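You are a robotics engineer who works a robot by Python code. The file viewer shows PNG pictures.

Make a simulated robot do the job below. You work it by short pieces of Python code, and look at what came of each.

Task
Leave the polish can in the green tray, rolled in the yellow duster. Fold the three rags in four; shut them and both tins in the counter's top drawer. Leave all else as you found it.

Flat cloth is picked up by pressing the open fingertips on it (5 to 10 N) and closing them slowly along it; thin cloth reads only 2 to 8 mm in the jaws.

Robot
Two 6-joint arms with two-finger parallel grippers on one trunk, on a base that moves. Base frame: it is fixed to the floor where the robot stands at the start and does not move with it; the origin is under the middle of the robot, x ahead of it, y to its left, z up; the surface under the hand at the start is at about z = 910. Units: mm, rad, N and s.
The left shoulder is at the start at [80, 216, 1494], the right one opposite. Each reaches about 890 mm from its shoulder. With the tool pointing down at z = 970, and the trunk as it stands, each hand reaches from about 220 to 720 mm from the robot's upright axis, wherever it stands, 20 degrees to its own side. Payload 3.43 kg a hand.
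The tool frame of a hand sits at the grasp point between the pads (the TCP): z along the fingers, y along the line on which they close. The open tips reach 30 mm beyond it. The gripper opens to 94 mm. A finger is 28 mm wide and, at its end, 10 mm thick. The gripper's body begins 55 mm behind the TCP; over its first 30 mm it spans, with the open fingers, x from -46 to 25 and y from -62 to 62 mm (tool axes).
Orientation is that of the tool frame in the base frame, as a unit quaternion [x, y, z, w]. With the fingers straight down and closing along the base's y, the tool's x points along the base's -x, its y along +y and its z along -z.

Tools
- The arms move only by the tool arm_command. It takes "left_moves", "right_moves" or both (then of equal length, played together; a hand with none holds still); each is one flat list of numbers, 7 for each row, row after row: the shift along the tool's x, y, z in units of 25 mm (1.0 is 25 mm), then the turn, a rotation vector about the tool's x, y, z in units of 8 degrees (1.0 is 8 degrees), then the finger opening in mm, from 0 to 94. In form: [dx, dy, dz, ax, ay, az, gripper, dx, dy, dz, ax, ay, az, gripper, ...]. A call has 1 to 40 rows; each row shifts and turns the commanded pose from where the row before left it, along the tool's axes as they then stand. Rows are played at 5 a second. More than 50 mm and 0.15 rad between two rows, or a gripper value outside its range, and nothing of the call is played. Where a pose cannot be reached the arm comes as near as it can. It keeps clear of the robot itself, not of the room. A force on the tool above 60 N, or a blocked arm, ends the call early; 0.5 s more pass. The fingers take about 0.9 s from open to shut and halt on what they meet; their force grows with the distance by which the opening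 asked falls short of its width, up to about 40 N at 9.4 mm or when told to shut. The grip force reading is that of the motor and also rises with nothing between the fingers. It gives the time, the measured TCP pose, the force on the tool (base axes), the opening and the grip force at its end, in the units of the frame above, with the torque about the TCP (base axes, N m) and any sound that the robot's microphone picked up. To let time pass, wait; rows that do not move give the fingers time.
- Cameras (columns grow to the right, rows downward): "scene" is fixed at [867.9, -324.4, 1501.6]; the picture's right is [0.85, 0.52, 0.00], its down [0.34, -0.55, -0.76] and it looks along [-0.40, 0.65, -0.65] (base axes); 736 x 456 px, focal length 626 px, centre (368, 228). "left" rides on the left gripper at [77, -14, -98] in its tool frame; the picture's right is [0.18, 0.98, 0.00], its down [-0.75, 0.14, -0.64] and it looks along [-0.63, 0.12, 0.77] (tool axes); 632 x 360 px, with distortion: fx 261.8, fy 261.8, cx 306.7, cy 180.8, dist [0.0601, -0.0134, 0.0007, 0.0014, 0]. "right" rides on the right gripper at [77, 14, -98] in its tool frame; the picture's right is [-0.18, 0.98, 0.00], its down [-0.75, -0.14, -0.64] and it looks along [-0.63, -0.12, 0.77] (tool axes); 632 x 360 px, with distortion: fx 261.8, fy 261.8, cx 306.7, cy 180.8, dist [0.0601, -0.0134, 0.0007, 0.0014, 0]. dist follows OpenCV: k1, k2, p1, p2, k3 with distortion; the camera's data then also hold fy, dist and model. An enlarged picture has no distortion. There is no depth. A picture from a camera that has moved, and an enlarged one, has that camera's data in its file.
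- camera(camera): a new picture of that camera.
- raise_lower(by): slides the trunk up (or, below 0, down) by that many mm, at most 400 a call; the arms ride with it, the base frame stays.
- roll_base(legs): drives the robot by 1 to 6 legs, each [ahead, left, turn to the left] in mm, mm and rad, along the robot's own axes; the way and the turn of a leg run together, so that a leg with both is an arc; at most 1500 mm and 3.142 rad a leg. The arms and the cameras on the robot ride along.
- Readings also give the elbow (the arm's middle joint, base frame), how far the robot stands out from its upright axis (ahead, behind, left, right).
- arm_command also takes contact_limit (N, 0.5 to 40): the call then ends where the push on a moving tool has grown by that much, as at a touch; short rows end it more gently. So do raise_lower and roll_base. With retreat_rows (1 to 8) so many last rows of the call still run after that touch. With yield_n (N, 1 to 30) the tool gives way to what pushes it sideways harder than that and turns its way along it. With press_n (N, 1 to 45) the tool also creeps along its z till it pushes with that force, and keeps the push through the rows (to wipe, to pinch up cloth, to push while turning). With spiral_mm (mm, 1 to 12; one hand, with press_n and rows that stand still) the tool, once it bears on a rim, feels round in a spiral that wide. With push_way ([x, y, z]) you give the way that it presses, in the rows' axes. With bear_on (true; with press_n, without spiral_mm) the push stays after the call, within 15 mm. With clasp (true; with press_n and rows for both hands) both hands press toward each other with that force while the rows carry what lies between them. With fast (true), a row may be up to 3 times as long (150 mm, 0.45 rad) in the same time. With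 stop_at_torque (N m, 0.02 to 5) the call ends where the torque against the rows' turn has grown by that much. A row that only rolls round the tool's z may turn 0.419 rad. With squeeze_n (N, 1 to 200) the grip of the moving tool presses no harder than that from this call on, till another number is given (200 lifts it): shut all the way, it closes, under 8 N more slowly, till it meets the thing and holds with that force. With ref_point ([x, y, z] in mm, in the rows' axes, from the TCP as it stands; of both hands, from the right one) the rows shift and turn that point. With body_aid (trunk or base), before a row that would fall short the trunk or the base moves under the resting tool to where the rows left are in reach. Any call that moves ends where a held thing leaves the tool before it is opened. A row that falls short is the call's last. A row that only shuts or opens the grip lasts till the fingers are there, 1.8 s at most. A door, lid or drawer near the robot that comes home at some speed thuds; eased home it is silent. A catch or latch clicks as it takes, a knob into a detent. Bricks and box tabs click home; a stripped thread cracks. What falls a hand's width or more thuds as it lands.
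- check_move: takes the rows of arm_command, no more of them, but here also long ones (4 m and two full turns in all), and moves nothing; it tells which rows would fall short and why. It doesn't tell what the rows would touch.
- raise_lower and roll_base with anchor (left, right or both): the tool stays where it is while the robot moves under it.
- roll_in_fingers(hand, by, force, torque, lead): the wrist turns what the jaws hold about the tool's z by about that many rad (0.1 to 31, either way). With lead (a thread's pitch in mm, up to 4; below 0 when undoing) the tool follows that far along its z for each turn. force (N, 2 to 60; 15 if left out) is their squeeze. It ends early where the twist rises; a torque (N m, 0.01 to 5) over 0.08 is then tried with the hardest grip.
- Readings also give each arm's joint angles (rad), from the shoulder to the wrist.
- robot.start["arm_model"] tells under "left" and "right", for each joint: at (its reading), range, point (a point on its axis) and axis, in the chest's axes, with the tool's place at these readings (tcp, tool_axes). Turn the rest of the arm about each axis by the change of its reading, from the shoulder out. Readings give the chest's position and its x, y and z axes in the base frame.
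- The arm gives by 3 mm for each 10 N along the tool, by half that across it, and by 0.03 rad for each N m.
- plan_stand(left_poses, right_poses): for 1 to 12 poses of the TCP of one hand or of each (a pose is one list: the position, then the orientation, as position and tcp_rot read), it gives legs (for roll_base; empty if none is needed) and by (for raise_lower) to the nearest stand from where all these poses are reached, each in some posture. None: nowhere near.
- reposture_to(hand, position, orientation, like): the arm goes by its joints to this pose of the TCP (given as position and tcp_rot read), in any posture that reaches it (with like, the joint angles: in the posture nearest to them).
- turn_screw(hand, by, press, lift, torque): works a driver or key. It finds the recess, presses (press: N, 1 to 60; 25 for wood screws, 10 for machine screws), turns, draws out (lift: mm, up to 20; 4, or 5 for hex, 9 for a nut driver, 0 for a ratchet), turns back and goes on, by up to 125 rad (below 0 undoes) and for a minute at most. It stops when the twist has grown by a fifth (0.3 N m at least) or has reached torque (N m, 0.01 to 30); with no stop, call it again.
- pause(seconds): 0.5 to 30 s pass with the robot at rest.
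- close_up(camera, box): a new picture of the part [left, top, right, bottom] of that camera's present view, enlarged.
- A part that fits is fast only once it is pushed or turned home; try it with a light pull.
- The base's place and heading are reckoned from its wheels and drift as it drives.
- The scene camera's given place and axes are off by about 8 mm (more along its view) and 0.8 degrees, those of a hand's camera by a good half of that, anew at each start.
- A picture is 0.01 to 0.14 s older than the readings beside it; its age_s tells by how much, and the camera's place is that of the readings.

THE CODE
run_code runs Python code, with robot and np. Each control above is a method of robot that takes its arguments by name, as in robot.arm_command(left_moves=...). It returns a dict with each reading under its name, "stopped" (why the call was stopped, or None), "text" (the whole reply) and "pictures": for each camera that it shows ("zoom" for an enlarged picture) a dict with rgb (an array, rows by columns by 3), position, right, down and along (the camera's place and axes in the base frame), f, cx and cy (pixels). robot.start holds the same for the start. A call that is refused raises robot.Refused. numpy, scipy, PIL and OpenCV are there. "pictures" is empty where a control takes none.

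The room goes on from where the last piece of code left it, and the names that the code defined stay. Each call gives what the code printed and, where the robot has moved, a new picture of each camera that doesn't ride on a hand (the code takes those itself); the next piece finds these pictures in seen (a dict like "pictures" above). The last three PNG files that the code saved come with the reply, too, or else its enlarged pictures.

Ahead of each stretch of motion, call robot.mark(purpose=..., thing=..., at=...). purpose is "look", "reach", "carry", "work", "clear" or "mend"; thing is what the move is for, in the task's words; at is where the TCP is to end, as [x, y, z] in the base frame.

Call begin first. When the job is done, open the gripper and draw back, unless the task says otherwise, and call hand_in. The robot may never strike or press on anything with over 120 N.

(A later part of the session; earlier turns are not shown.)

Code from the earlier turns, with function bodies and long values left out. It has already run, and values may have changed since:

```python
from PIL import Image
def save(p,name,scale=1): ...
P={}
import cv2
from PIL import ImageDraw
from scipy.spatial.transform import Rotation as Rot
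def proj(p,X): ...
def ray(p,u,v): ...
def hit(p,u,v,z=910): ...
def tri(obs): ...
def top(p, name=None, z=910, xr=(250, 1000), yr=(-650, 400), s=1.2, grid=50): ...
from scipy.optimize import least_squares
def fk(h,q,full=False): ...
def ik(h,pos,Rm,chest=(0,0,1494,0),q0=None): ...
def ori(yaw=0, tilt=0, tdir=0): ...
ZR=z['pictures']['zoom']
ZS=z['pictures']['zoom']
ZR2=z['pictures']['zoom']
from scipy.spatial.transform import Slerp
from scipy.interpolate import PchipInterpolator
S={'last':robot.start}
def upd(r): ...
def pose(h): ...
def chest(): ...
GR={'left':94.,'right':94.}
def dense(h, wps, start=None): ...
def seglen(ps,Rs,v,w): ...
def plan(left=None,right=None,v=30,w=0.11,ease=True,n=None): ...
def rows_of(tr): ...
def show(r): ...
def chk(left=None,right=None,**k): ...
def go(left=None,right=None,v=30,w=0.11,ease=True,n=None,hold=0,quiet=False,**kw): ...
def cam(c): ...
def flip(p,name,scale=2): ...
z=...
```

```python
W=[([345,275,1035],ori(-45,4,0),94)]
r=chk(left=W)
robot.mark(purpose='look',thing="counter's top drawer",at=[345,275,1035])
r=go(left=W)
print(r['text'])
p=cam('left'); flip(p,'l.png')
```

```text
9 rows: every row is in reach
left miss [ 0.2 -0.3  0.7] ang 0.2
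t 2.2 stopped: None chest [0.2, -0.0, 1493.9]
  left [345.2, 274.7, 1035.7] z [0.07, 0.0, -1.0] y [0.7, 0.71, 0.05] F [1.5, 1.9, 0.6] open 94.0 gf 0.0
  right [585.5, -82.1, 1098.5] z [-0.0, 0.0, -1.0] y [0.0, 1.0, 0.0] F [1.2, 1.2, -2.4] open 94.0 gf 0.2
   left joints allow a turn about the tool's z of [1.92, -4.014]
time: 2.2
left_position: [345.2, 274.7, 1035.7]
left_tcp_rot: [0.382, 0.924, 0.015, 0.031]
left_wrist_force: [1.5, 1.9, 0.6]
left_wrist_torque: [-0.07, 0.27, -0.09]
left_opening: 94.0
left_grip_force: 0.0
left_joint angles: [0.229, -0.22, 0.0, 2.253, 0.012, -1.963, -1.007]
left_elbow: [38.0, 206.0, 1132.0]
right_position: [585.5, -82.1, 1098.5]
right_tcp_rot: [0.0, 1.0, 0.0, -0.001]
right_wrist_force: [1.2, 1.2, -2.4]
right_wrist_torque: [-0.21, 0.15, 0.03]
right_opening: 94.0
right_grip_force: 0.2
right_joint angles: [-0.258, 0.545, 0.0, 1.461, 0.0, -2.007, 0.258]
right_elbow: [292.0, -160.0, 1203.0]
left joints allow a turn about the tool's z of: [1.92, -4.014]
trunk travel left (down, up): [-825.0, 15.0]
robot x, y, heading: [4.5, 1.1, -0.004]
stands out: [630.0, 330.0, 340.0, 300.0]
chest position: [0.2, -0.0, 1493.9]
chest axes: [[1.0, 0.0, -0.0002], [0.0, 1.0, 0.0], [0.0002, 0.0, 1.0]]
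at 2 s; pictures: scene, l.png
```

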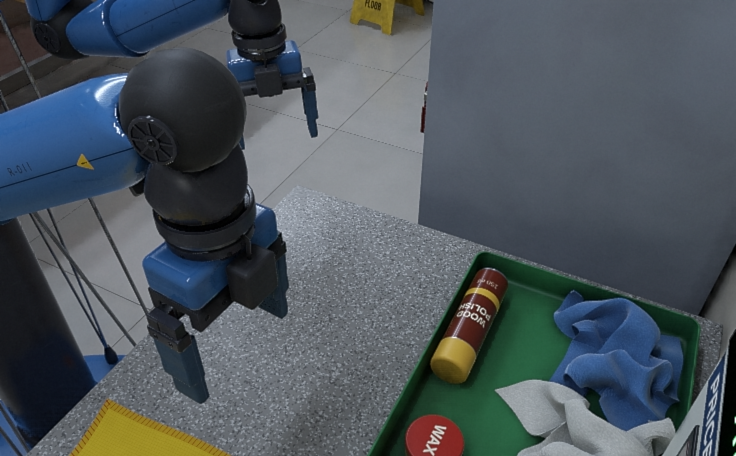

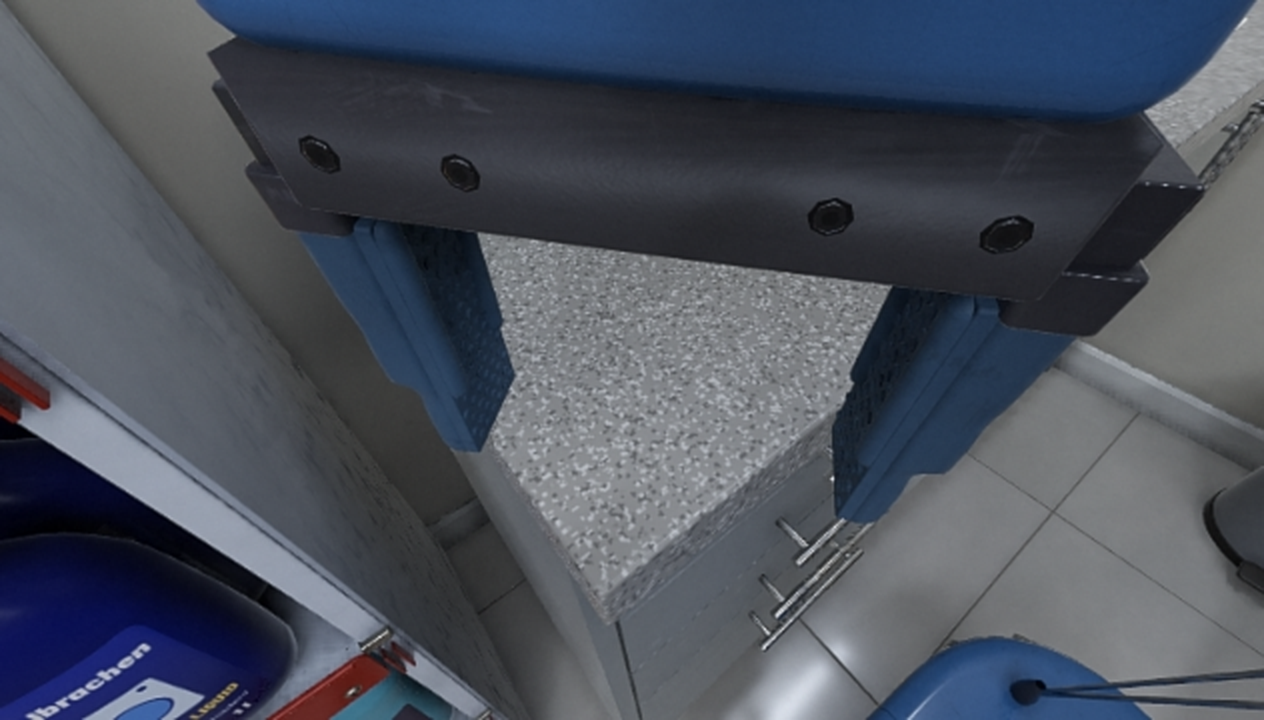

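```python
L1=P['left']
z=robot.close_up(camera='left',box=[150,10,350,190]); ZL=z['pictures']['zoom']; flip(ZL,'z1.png',2); print(ZL['rgb'].shape)
z=robot.close_up(camera='left',box=[0,230,120,350]); ZL2=z['pictures']['zoom']; flip(ZL2,'z2.png',2)
def uf(p,u,v,s=2):
    H,W=p['rgb'].shape[:2]; return (p,W-u/s,H-v/s)
for z in [0,100,200,250,300]:
    print(z,[hit(*uf(L1,u,v),z)[:2] for u,v in [(870,712),(920,665),(960,642),(1020,640),(1080,665),(1140,712)]])
print('corner',hit(*uf(L1,606,594)),'edge',hit(*uf(L1,830,410)),hit(*uf(L1,1255,85)), hit(*uf(L1,490,440)))
print('toe',hit(*uf(L1,705,695),0),hit(*uf(L1,800,620),0))
print(L1['position'])
```

```text
(357, 632, 3)
0 [array([240.7, -69.7]), array([ 237.6, -202.2]), array([ 220.6, -295.5]), array([ 162.6, -388.7]), array([  82.8, -435.9]), array([  -7. , -445.4])]
100 [array([243.6, -35.4]), array([ 240.8, -156.2]), array([ 225.3, -241.2]), array([ 172.5, -326.1]), array([  99.7, -369.1]), array([  17.8, -377.8])]
200 [array([246.5,  -1. ]), array([ 244. , -110.1]), array([ 230. , -186.8]), array([ 182.3, -263.5]), array([ 116.6, -302.4]), array([  42.7, -310.2])]
250 [array([248. ,  16.1]), array([245.6, -87. ]), array([ 232.3, -159.6]), array([ 187.2, -232.2]), array([ 125., -269.]), array([  55.1, -276.4])]
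300 [array([249.5,  33.3]), array([247.2, -64. ]), array([ 234.7, -132.5]), array([ 192.1, -200.9]), array([ 133.5, -235.6]), array([  67.5, -242.6])]
corner [351.8 297.8 910. ] edge [363.5 156.5 910. ] [ 401.4 -420.6  910. ] [450.1 307.6 910. ]
toe [422.  153.6   0. ] [413.6 -77.5   0. ]
[ 273.7  318.4 1129.7]
at 2 s; pictures: z1.png, z2.png
```

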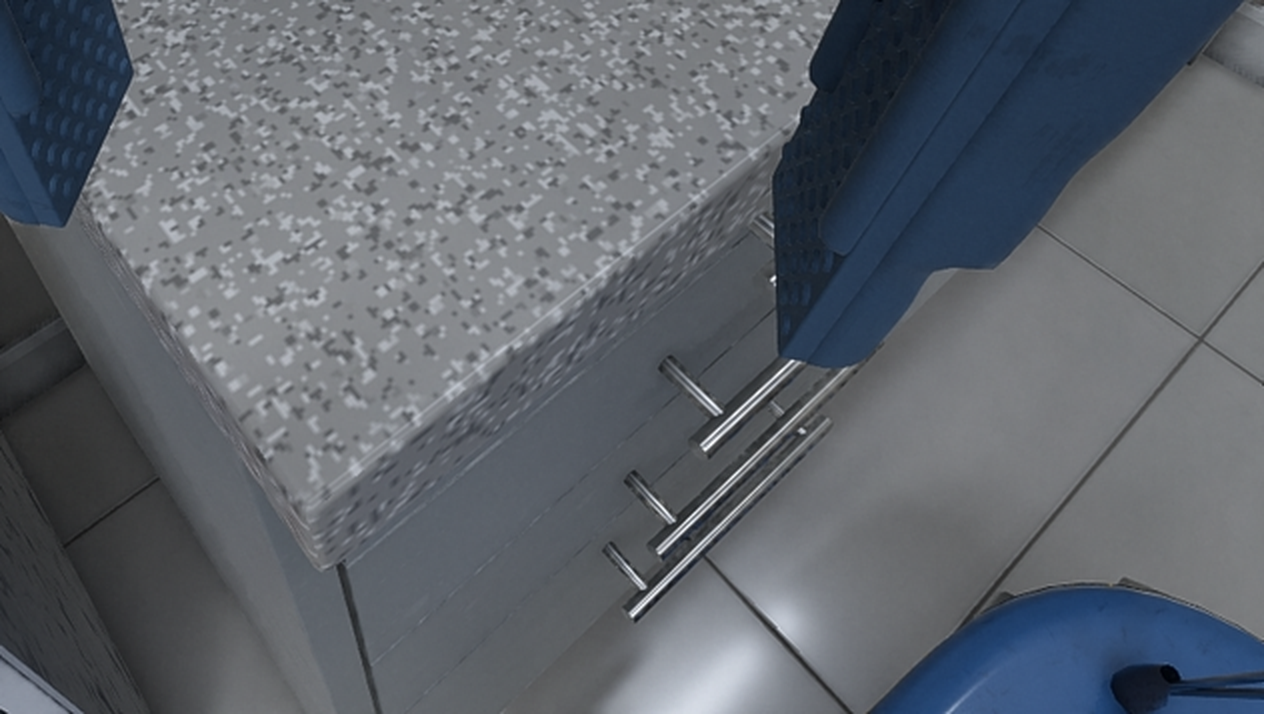

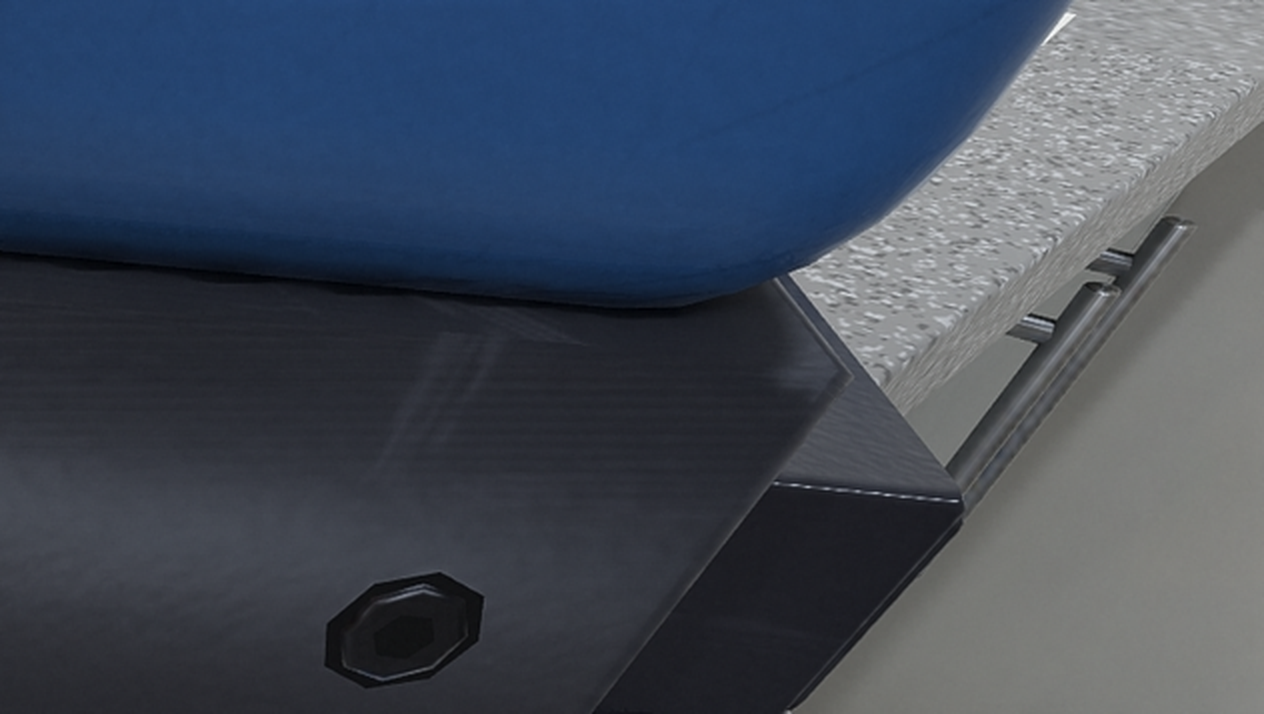

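```python
def onplane(p,u,v,off):
    n=np.array([np.cos(np.radians(4)),np.sin(np.radians(4)),0]); c=n@np.array([352,297.8,0])+off
    d=ray(p,u,v); return p['position']+d*(c-n@p['position'])/(n@d)
for off in [10,15,20]:
    print(off,[onplane(*uf(ZL,u,v),off) for u,v in [(665,362),(757,222),(630,478),(608,548),(372,665)]])
robot.mark(purpose='reach',thing='polish can',at=[715,160,1015])
r=upd(robot.roll_base(legs=[[52,-100,0]])); print(r['stopped'],r['robot x, y, heading']); show(r)
W=[([712,165,1015],ori(-85),62)]
r=chk(left=W)
```

```text
10 [array([371.6, 160.3, 777.5]), array([373.9, 128.5, 834.5]), array([371.6, 160.7, 671.2]), array([371.5, 161.9, 584. ]), array([362.4, 292.1, 730. ])]
15 [array([377.3, 151.1, 757.2]), array([379.6, 117.6, 817.5]), array([377.3, 151.6, 644.7]), array([377.2, 152.9, 552.5]), array([367.5, 290.6, 706.9])]
20 [array([382.9, 142. , 736.9]), array([385.4, 106.6, 800.4]), array([382.9, 142.5, 618.3]), array([382.8, 143.9, 521.1]), array([372.7, 289.1, 683.9])]
None [53.8, -105.2, -0.004]
t 4.1 stopped: None chest [55.0, -106.7, 1493.9]
  left [400.5, 168.1, 1035.8] z [0.07, 0.01, -1.0] y [0.71, 0.71, 0.05] F [0.1, 0.6, -1.5] open 94.0 gf 0.0
  right [639.5, -190.4, 1097.3] z [-0.0, 0.0, -1.0] y [0.01, 1.0, 0.0] F [0.7, -0.4, -0.3] open 94.0 gf 0.1
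12 rows: every row is in reach
at 4 s; pictures: scene
```

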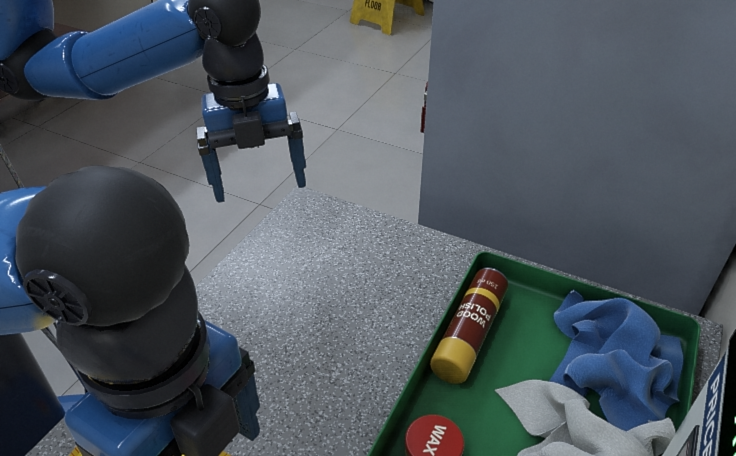

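```python
L2=cam('left')
r=go(left=W)
L3=cam('left'); flip(L3,'l.png'); R3=cam('right'); flip(R3,'r.png')
top(L3,'tl.png',z=935,xr=(500,1000),yr=(-300,350),s=1.8)
```

```text
left miss [-0.9  2.5  0.3] ang 0.1
t 7.0 stopped: None chest [53.1, -102.5, 1493.9]
  left [711.1, 167.5, 1015.3] z [-0.0, -0.0, -1.0] y [1.0, 0.09, -0.0] F [-0.2, 0.7, 0.3] open 63.1 gf 0.1
  right [638.1, -187.0, 1098.4] z [-0.0, 0.0, -1.0] y [0.0, 1.0, -0.0] F [-2.5, -1.7, -2.1] open 94.0 gf 0.1
   left joints allow a turn about the tool's z of [1.396, -4.538]
at 7 s; pictures: scene, l.png, r.png, tl.png
```

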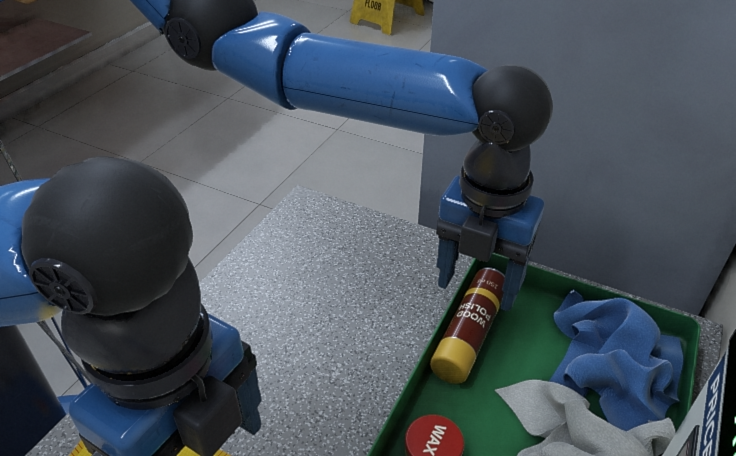

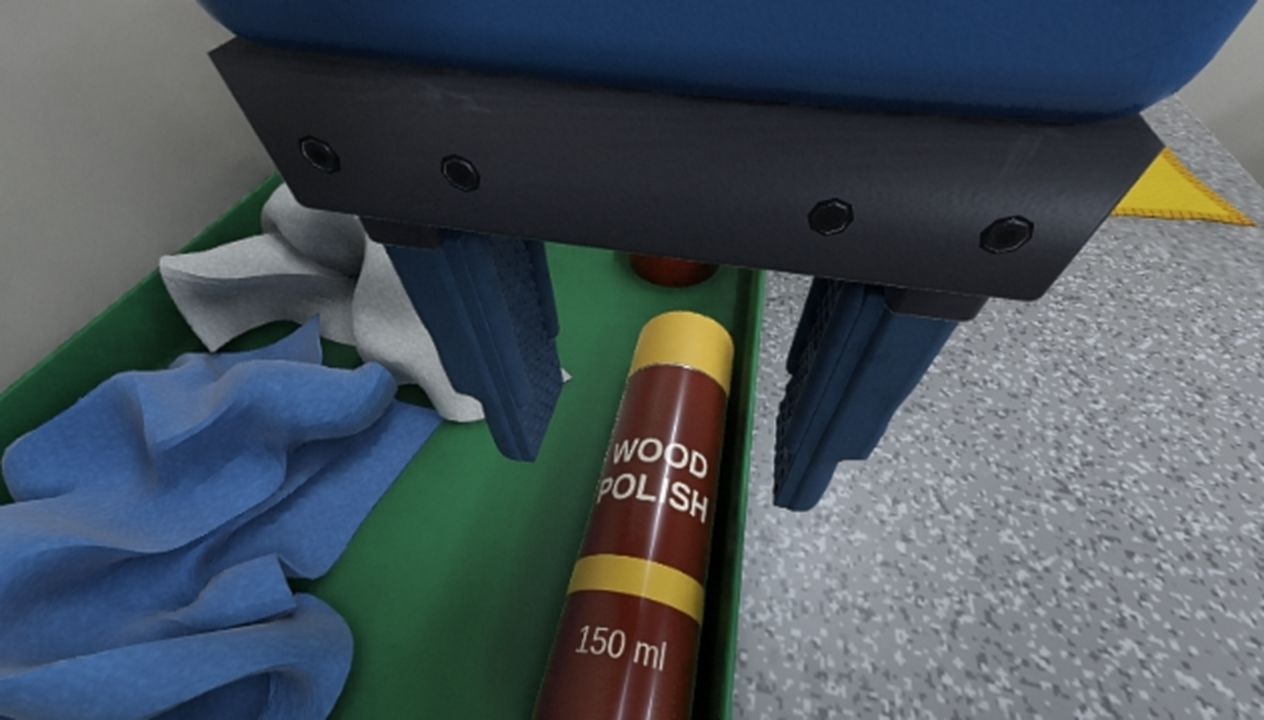

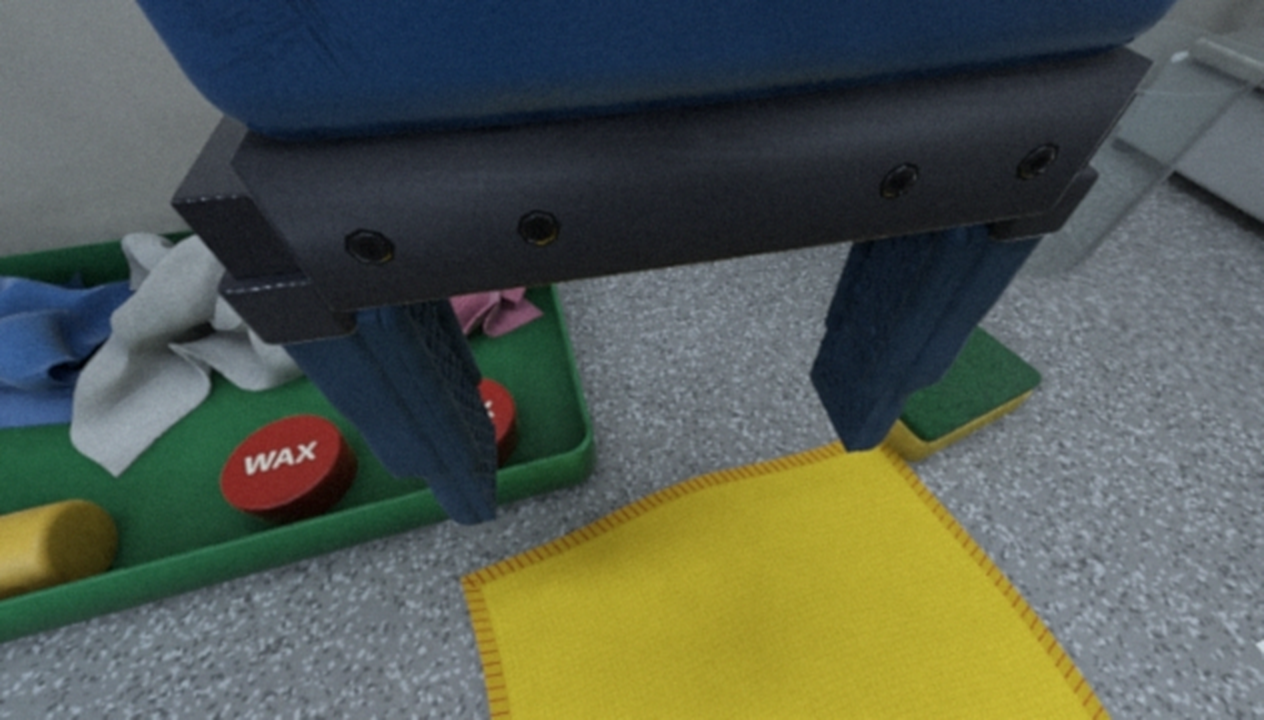

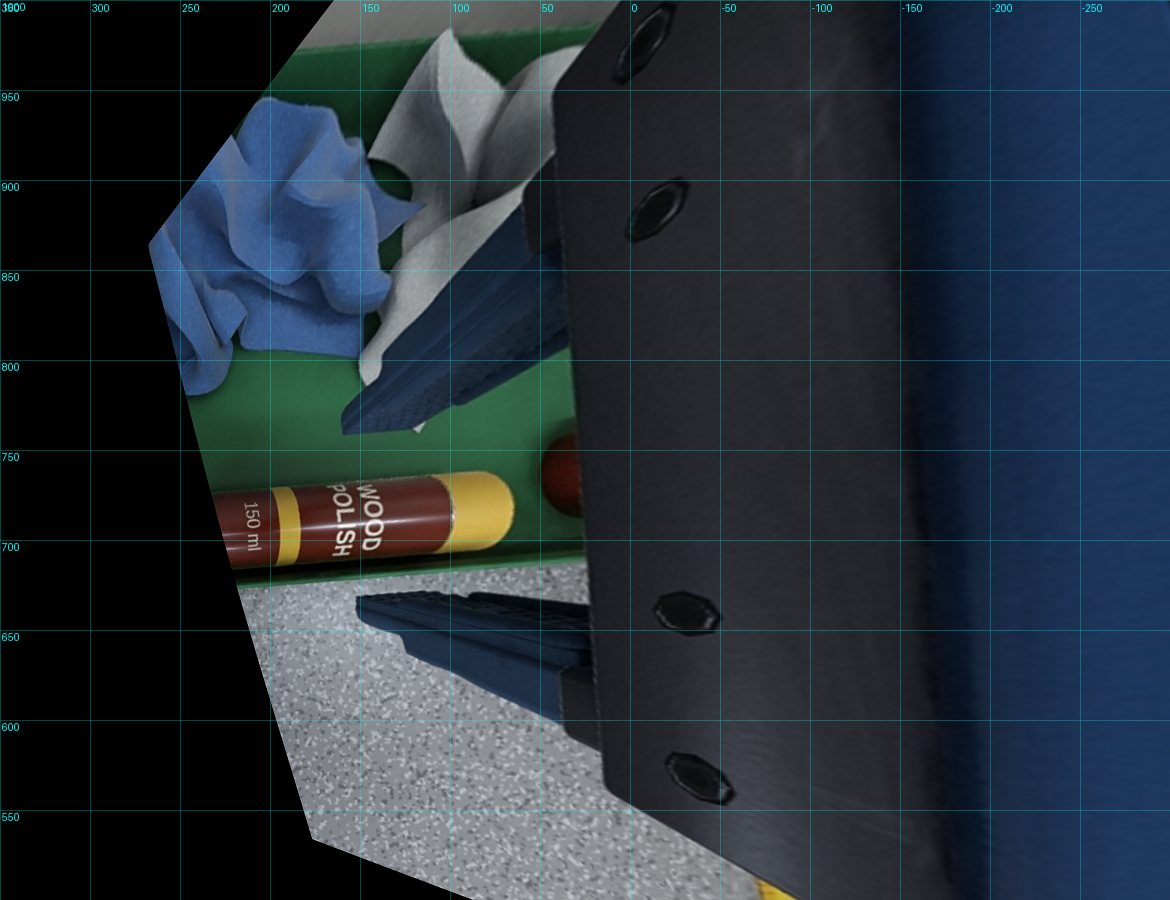

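```python
def tips(h,p,name,box=None):
    T,R=pose(h); o=S['last'][h+'_opening']/2
    z=robot.close_up(camera=h,box=box or [200,70,430,200]); Z=z['pictures']['zoom']
    I=Image.fromarray(Z['rgb']).resize((Z['rgb'].shape[1]*2,Z['rgb'].shape[0]*2),Image.LANCZOS); D=ImageDraw.Draw(I)
    for s in (1,-1):
        Q=[T+R@np.array(a) for a in [(14,s*o,0),(14,s*o,30),(-14,s*o,30),(-14,s*o,0)]]
        D.line([tuple(x*2) for x in proj(Z,Q)],fill=(255,0,0))
        Q=[T+R@np.array(a) for a in [(14,s*o,30),(14,s*(o+10),30),(14,s*(o+10),0)]]
        D.line([tuple(x*2) for x in proj(Z,Q)],fill=(255,255,0))
    I.rotate(180).save(name); return Z
ZL3=tips('left',L3,'z1.png',[190,70,430,230]); ZR3=tips('right',R3,'z2.png',[170,70,430,230])
z=robot.close_up(camera='scene',box=[400,170,600,340]); ZS3=z['pictures']['zoom']; save(ZS3,'z3.png',2)
```

```text
at 7 s; pictures: z1.png, z2.png, z3.png
```

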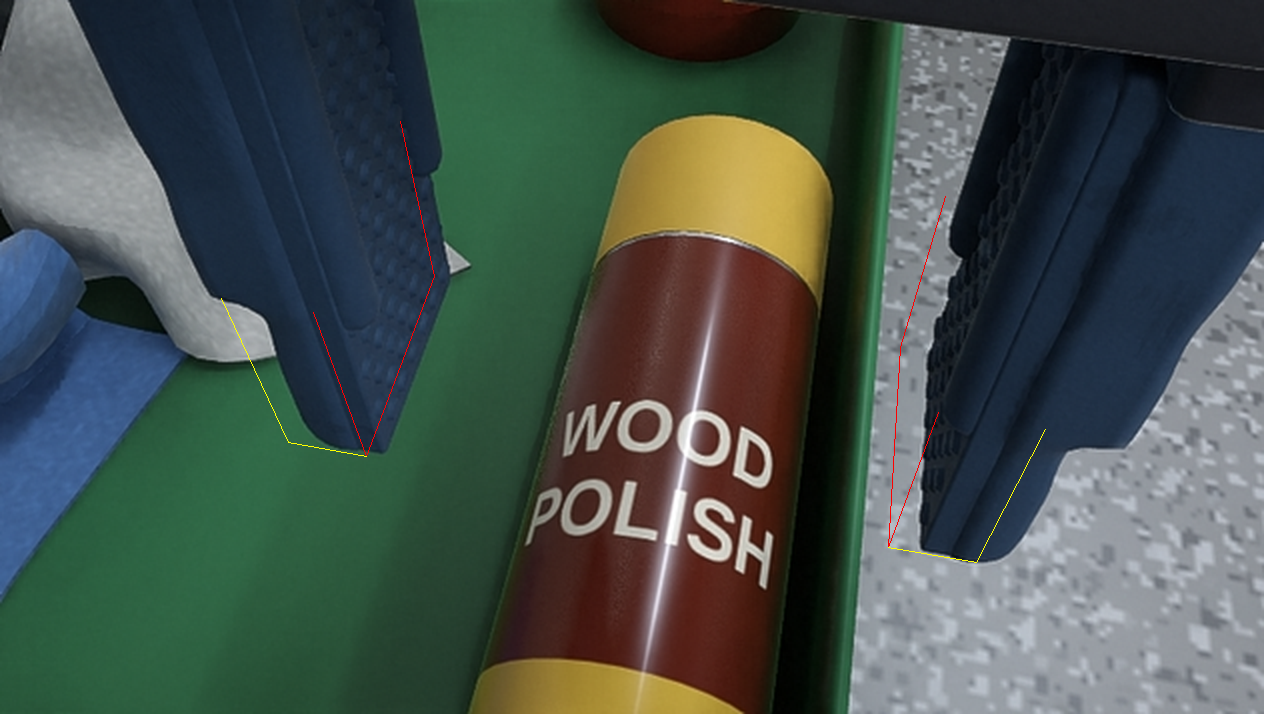

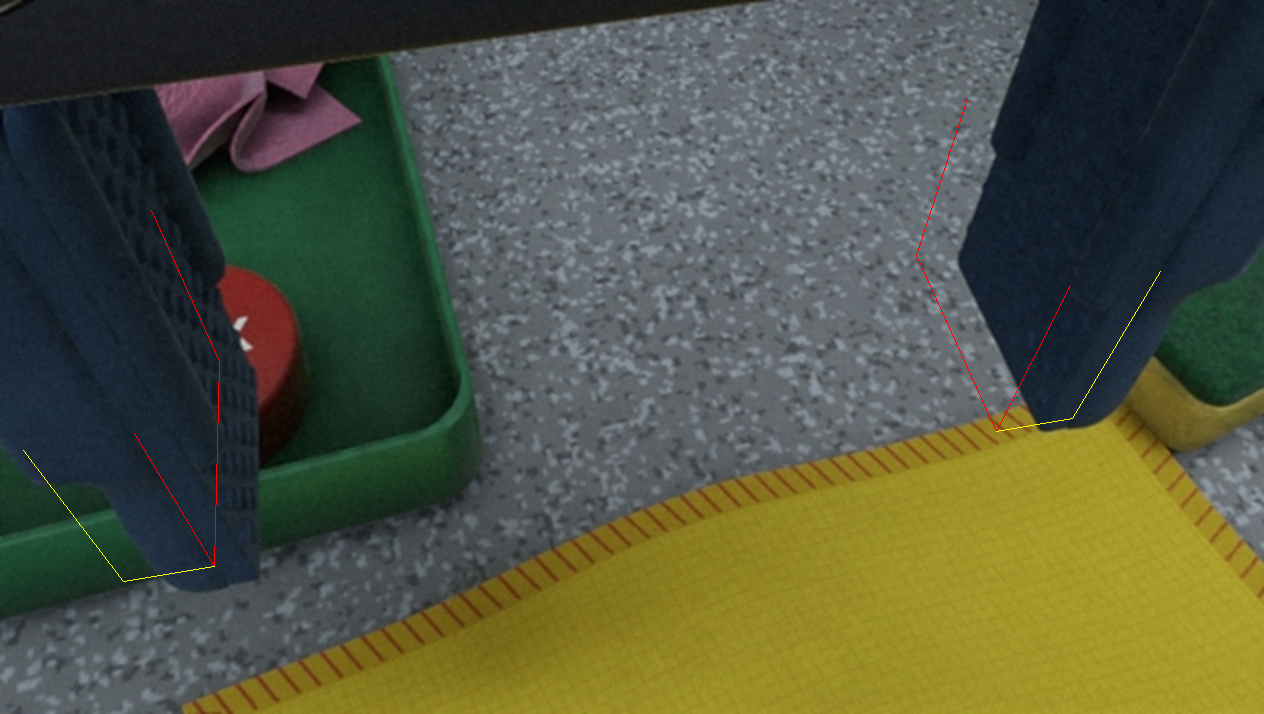

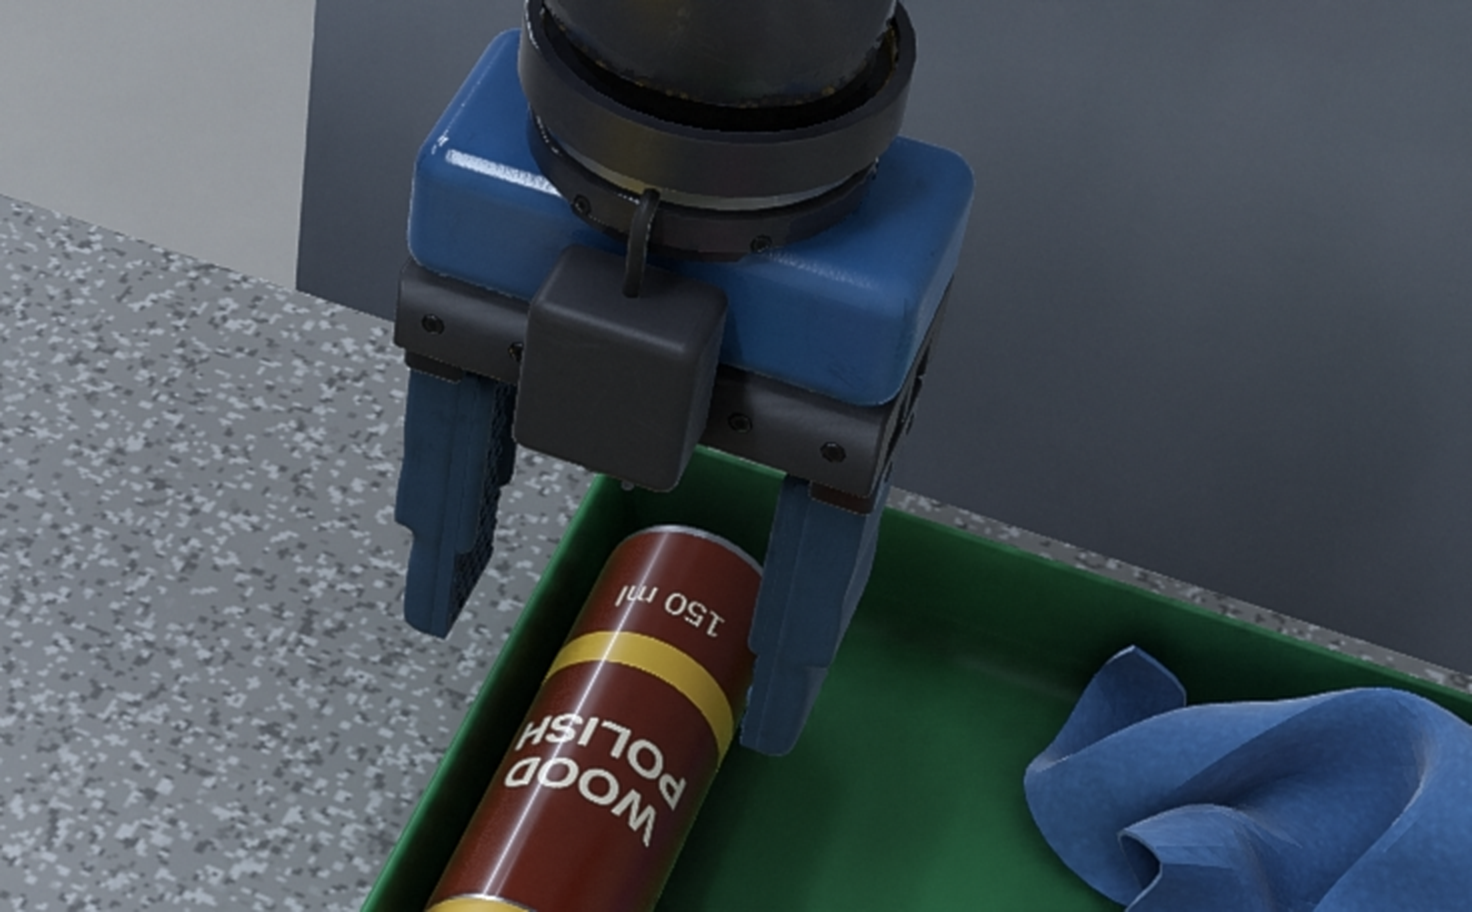

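```python
CAL={'left':np.zeros(6),'right':np.zeros(6),'scene':np.zeros(6)}
def corr(p,c,cal=None,drift=None):
    x=(cal or CAL)[c]; A=np.array([p['right'],p['down'],p['along']]).T
    q=dict(p); A2=A@Rot.from_rotvec(x[3:]/1000).as_matrix(); pos=p['position']+A@x[:3]
    if drift is not None:
        Rz=Rot.from_euler('z',drift[2]/1000).as_matrix(); A2=Rz@A2; pos=Rz@pos+np.array([drift[0],drift[1],0])
    q['position']=pos; q['right'],q['down'],q['along']=A2.T; return q
def match(pa,pb,xr=(370,690),yr=(-400,290),s=1.0,half=18,sr=16,step=25,z=910,thr=0.55):
    A=np.array(top(pa,None,z,xr,yr,s,0).convert('L')).astype(np.float32);B=np.array(top(pb,None,z,xr,yr,s,0).convert('L')).astype(np.float32)
    f=lambda I:cv2.GaussianBlur(I,(0,0),1.0)-cv2.GaussianBlur(I,(0,0),5)
    Af,Bf=f(A),f(B); out=[]
    for i in range(half+sr,A.shape[0]-half-sr,step):
        for j in range(half+sr,A.shape[1]-half-sr,step):
            if A[i-half:i+half+1,j-half:j+half+1].min()<35: continue
            t=Af[i-half:i+half+1,j-half:j+half+1]
            c=cv2.matchTemplate(Bf[i-half-sr:i+half+sr+1,j-half-sr:j+half+sr+1],t,cv2.TM_CCOEFF_NORMED)
            a,b=np.unravel_index(c.argmax(),c.shape)
            if c[a,b]<thr or min(a,b)<1 or max(a,b)>2*sr-1: continue
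            c2=c.copy(); c2[max(0,a-4):a+5,max(0,b-4):b+5]=-1
            if c2.max()>c[a,b]-0.25: continue
            da=(c[a-1,b]-c[a+1,b])/(2*(c[a-1,b]-2*c[a,b]+c[a+1,b])); db=(c[a,b-1]-c[a,b+1])/(2*(c[a,b-1]-2*c[a,b]+c[a,b+1]))
            Xa=[xr[1]-i/s,yr[1]-j/s,z]; Xb=[xr[1]-(i+a+da-sr)/s,yr[1]-(j+b+db-sr)/s,z]
            out.append((proj(pa,Xa)[0],proj(pb,Xb)[0],np.array(Xb)-Xa))
    return out
SC0=robot.start['pictures']['scene']; SC3=seen['scene']
V={'L1':(L1,'left',0),'L2':(L2,'left',1),'L3':(L3,'left',1),'R3':(R3,'right',1),'ZR':(ZR,'right',0),'ZR2':(ZR2,'right',0),'ZR3':(ZR3,'right',1),'S0':(SC0,'scene',0),'S3':(SC3,'scene',0),'ZS':(ZS,'scene',0),'ZS3':(ZS3,'scene',0)}
M=[]
for a,b in [('L1','S0'),('L1','S3'),('L2','S3'),('L3','S3'),('R3','S0'),('R3','ZS'),('ZR','S0'),('ZR','ZS'),('L2','L1'),('L2','L3'),('ZR','L3'),('R3','ZR'),('R3','ZR2'),('L3','R3')]:
    m=match(V[a][0],V[b][0],xr=(340,900),yr=(-560,330),step=18)
    print(a,b,len(m),np.median([x[2] for x in m],0) if m else '', np.std([x[2] for x in m],0) if m else '')
    M+=[(a,b,x[0],x[1]) for x in m]
```

```text
L1 S0 55 [ 3.  -4.8  0. ] [0.5 0.3 0. ]
L1 S3 79 [ 3.1 -5.1  0. ] [0.6 0.6 0. ]
L2 S3 125 [ 3.6 -5.2  0. ] [0.8 0.6 0. ]
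L3 S3 46 [ 4.5 -7.9  0. ] [0.5 0.6 0. ]
R3 S0 7 [7.1 1.2 0. ] [0.9 0.2 0. ]
R3 ZS 3 [5.4 1.3 0. ] [1.7 1.2 0. ]
ZR S0 1 [ 6.5 -2.2  0. ] [0. 0. 0.]
ZR ZS 0  
L2 L1 55 [-0.3  0.4  0. ] [0.1 0.2 0. ]
L2 L3 34 [0.2 2.8 0. ] [0.8 0.2 0. ]
ZR L3 0  
R3 ZR 28 [0.8 2.5 0. ] [1.6 2.9 0. ]
R3 ZR2 79 [1.2 0.3 0. ] [1.  1.8 0. ]
L3 R3 0
at 7 s; pictures: none, as the robot has not moved
```

```python
TIP=[]
def addtip(Z,c,h,uv,loc,flipd=True):
    T,R=pose(h); o=S['last'][h+'_opening']/2
    H,W=Z['rgb'].shape[:2]; u,v=(W-uv[0]/2,H-uv[1]/2) if flipd else (uv[0]/2,uv[1]/2)
    # pick the finger that projects nearest
    s=min((1,-1),key=lambda s:np.linalg.norm(proj(Z,T+R@np.array([loc,s*o,30]))[0]-[u,v]))
    TIP.append((Z,c,T,R,o,s,loc,np.array([u,v])))
for uv,l in [((386,453),14),((450,272),-14),((921,549),14),((928,352),-14)]: addtip(ZL3,'left','left',uv,l)
for uv,l in [((258,580),14),((257,375),-14),((1040,431),14),((959,262),-14)]: addtip(ZR3,'right','right',uv,l)
for uv in [(446,636),(741,748)]: addtip(ZS3,'scene','left',uv,-14,False)
def rays(p,uv):
    uv=np.array(uv); x=(uv[:,0]-p['cx'])/p['f']; y=(uv[:,1]-p['cy'])/p.get('fy',p['f'])
    q=np.stack([x,y],-1)
    if 'dist' in p: q=cv2.undistortPointsIter(q[:,None,:],np.eye(3),np.array(p['dist'],float),None,None,(3,50,1e-9))[:,0]
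    return q[:,:1]*p['right']+q[:,1:]*p['down']+p['along']
def hits(p,uv,z):
    d=rays(p,uv); return p['position']+d*((z-p['position'][2])/d[:,2:])
G={}
for a,b,ua,ub in M: G.setdefault((a,b),[]).append((ua,ub))
def res(x):
    cal={'left':x[:6],'right':x[6:12],'scene':x[12:18]}; zt=910+x[18]; dr=x[19:22]; out=[]
    cp=lambda n:corr(V[n][0],V[n][1],cal,dr if V[n][2] else None)
    for (a,b),l in G.items():
        if len(l)<3: continue
        e=hits(cp(a),[u for u,_ in l],zt)-hits(cp(b),[u for _,u in l],zt)
        out+=list(e[:,:2].ravel()/0.5/np.sqrt(max(1,len(l)/25)))
    for Z,c,T,R,o,s,loc,uv in TIP:
        X=T+R@np.array([loc+np.sign(loc)*x[23],s*(o+x[22]),30+x[24]])
        if c=='scene': X=Rot.from_euler('z',dr[2]/1000).apply(X)+[dr[0],dr[1],0]
        q=corr(Z,c,cal); d=rays(q,[uv])[0]; d/=np.linalg.norm(d); out+=list(np.cross(X-q['position'],d)/(0.7 if c=='scene' else 0.3))
    out+=list(x[:12]/np.array([3,3,3,5,5,5]*2))+list(x[12:18]/np.array([5,5,8,9,9,9]))+[x[18]/4]+list(dr/[2,2,3])+list(x[22:25]/0.7)
    return np.array(out)
sol=least_squares(res,np.zeros(25),loss='soft_l1'); x=sol.x
print(x[:6],x[6:12],x[12:18],x[18:],np.sqrt(np.mean(sol.fun**2)))
print(np.sqrt(np.diag(np.linalg.inv(sol.jac.T@sol.jac))))
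CAL={'left':x[:6].copy(),'right':x[6:12].copy(),'scene':x[12:18].copy()}
cL=corr(ZL3,'left'); cS=corr(ZS3,'scene')
print('W',tri([uf(cL,597,428),(cS,637/2,820/2)]),'D',tri([uf(cL,755,463),(cS,522/2,772/2)]),'H',tri([uf(cL,756,556),(cS,528/2,738/2)]))
for z in [932,935]:
    print(z,'can edges',hit(*uf(cL,598,262),z),hit(*uf(cL,820,312),z),hit(*uf(cL,472,700),z),hit(*uf(cL,773,700),z))
for z in [942,946]: print(z,'rim',hit(*uf(cL,868,350),z),hit(*uf(cL,878,350),z),hit(*uf(cL,840,700),z),hit(*uf(cL,851,700),z),'S',hit(cS,480/2,690/2,z),hit(cS,372/2,895/2,z))
```

```text
[ 3.6  0.6  1.2  6.  -4.4 -4.4] [ 5.8  3.8 -1.2 15.9 -3.1  6.5] [ -3.6 -11.1   8.3  -9.1   6.2   1.1] [-1.9 -0.2 -0.   1.1  0.8 -0.2  0. ] 1.285016083008716
[0.2 0.5 0.9 1.1 0.7 0.5 0.3 0.6 0.8 1.9 1.  1.1 1.2 1.2 1.  1.1 1.3 0.8 0.8 0.1 0.2 0.3 0.2 0.2 0.7]
W (array([725.4, 155.3, 950.7]), [0.8084580130396909, 0.8084580130399325]) D (array([699.6, 154.5, 951.2]), [0.014042003701489518, 0.014042003701549682]) H (array([695.9, 167.3, 947.6]), [0.4183799437774172, 0.41837994377712817])
932 can edges [738.7 110.1 932. ] [695.2 109.9 932. ] [732.6 194.  932. ] [689.4 181.8 932. ]
935 can edges [738.  112.2 935. ] [695.2 112.1 935. ] [731.9 194.8 935. ] [689.4 182.8 935. ]
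942 rim [685.7 122.9 942. ] [684.  122.4 942. ] [680.5 182.6 942. ] [679.  182.2 942. ] S [678.5 179.6 942. ] [684.4 114.3 942. ]
946 rim [685.9 125.7 946. ] [684.2 125.2 946. ] [680.8 184.  946. ] [679.3 183.6 946. ] S [679.8 176.1 946. ] [685.6 111.3 946. ]
at 7 s; pictures: none, as the robot has not moved
```

```python
def cam(c):
    r=robot.camera(camera=c); P[c]=corr(r['pictures'][c],c); return P[c]
def zoom(c,box):
    return corr(robot.close_up(camera=c,box=box)['pictures']['zoom'],c)
cZS=corr(ZS,'scene'); print('ends',hit(cZS,315/2,560/2,934),hit(cZS,490/2,205/2,934), 'duster',hit(corr(ZR,'right'),243/2,147/2,909),hit(corr(SC0,'scene'),218/2,801/2,909),hit(corr(ZR2,'right'),465/2,203/2,909))
Rc=ori(-85.3)
robot.mark(purpose='reach',thing='polish can',at=[731,161,955])
r=go(left=[([721,160,983],Rc,58),([731,161,976],Rc,58),([733,161,965],Rc,58),([733,161,955],Rc,58)],v=9,contact_limit=12)
flip(cam('left'),'l.png')
```

```text
ends [718.3  90.3 934. ] [706.4 240.9 934. ] duster [668.  -85.9 909. ] [ 411.8 -125.1  909. ] [ 709.2 -337.7  909. ]
left miss [-1.8  0.2  1. ] ang 0.5
t 10.6 stopped: None chest [53.3, -102.6, 1494.3]
  left [731.2, 161.2, 956.0] z [0.01, 0.0, -1.0] y [1.0, 0.09, 0.01] F [-0.1, 0.8, -0.8] open 57.0 gf 0.0
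  right [638.3, -187.1, 1098.3] z [-0.0, 0.0, -1.0] y [0.0, 1.0, -0.0] F [-1.6, -2.0, -1.9] open 94.0 gf 0.0
   left joints allow a turn about the tool's z of [0.0, 0.0]
at 11 s; pictures: scene, l.png
```

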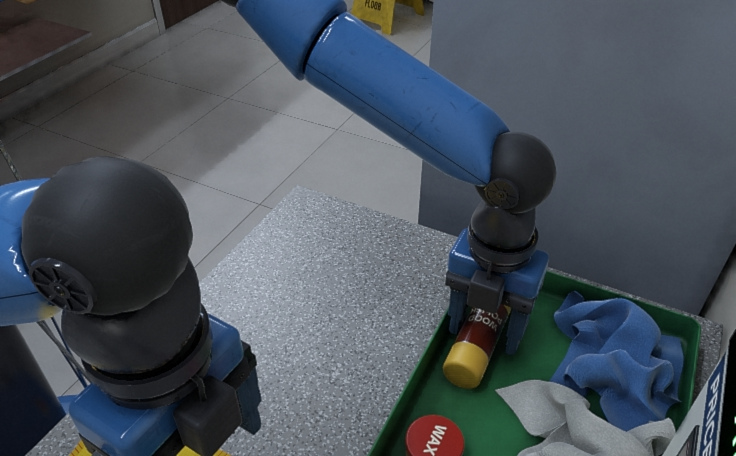

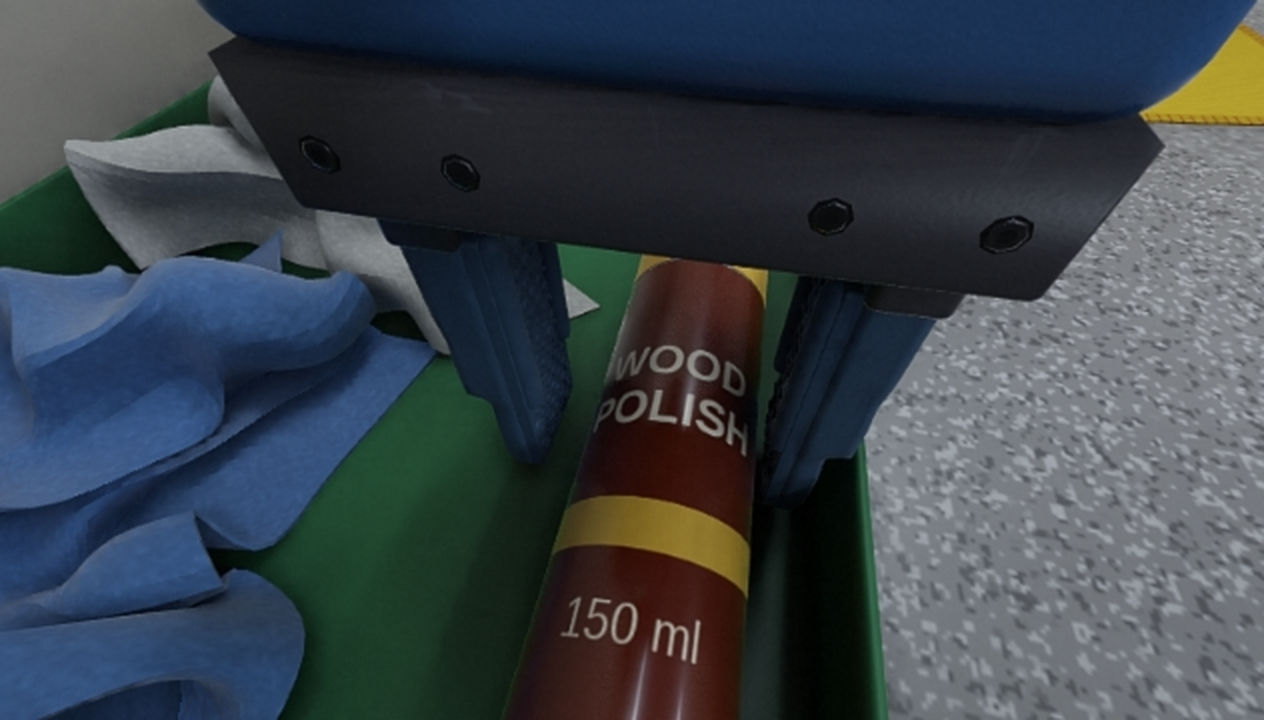

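```python
def grip(h,g,**kw):
    r=upd(robot.arm_command(**{h+'_moves':[0,0,0,0,0,0,float(g)]},**kw)); GR[h]=float(g); show(r); return r
grip('left',0,squeeze_n=20)
WL=[([728,155,1005],ori(-85)),([640,-60,1015],ori(-35)),([572,-235,995],ori(6)),([568.5,-251,966],ori(8.7))]
WR=[([630,-240,1085],ori(0,4,0),85),([600,-380,1050],ori(5,4,0),60),([585,-425,1020],ori(8,3,0),45),([585,-430,1015],ori(8.7,3,0),45)]
r=chk(WL,WR)
```

```text
t 11.9 stopped: None chest [53.2, -102.4, 1494.3]
  left [731.4, 161.2, 956.0] z [0.01, 0.0, -1.0] y [1.0, 0.09, 0.01] F [0.2, 1.6, 0.1] open 43.4 gf 18.6
  right [638.2, -186.9, 1098.4] z [-0.0, 0.0, -1.0] y [0.0, 1.0, -0.0] F [-1.6, -2.0, -1.9] open 94.0 gf 0.0
   left_mean force [-0.26, 0.98, -0.63]
   right_mean force [-1.6, -1.97, -1.9]
   left joints allow a turn about the tool's z of [0.0, 0.0]
19 rows: every row is in reach
at 12 s; pictures: scene
```

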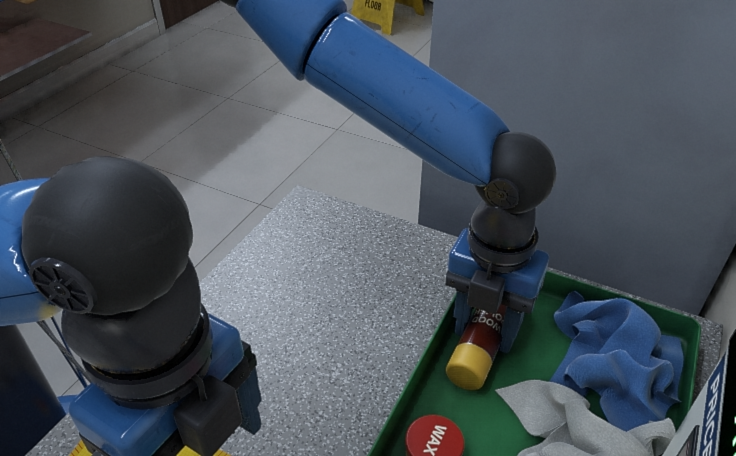

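```python
robot.mark(purpose='carry',thing='polish can',at=[568.5,-251,954])
r=go(WL,WR)
L4=cam('left');R4=cam('right'); flip(L4,'l.png');flip(R4,'r.png')
a=top(L4,None,909,(350,850),(-600,0),1.2);b=top(R4,None,909,(350,850),(-600,0),1.2)
def side(ims,name):
    I=Image.new('RGB',(sum(i.width for i in ims),max(i.height for i in ims)));x=0
    for i in ims: I.paste(i,(x,0)); x+=i.width
    I.save(name)
side([a,b],'t.png')
```

```text
left miss [-0.4  0.5  1.5] ang 0.4
right miss [ 0.3 -1.  -0.3] ang 0.3
t 16.2 stopped: None chest [53.4, -102.8, 1493.6]
  left [568.1, -250.5, 967.5] z [-0.0, -0.01, -1.0] y [-0.15, 0.99, -0.01] F [0.5, 0.8, -1.3] open 43.4 gf 19.1
  right [585.3, -431.0, 1014.7] z [0.05, 0.0, -1.0] y [-0.15, 0.99, -0.0] F [0.9, -0.2, -0.7] open 45.1 gf 0.0
   left joints allow a turn about the tool's z of [3.84, -2.094]
   right joints allow a turn about the tool's z of [3.316, -2.618]
at 16 s; pictures: scene, l.png, r.png, t.png
```

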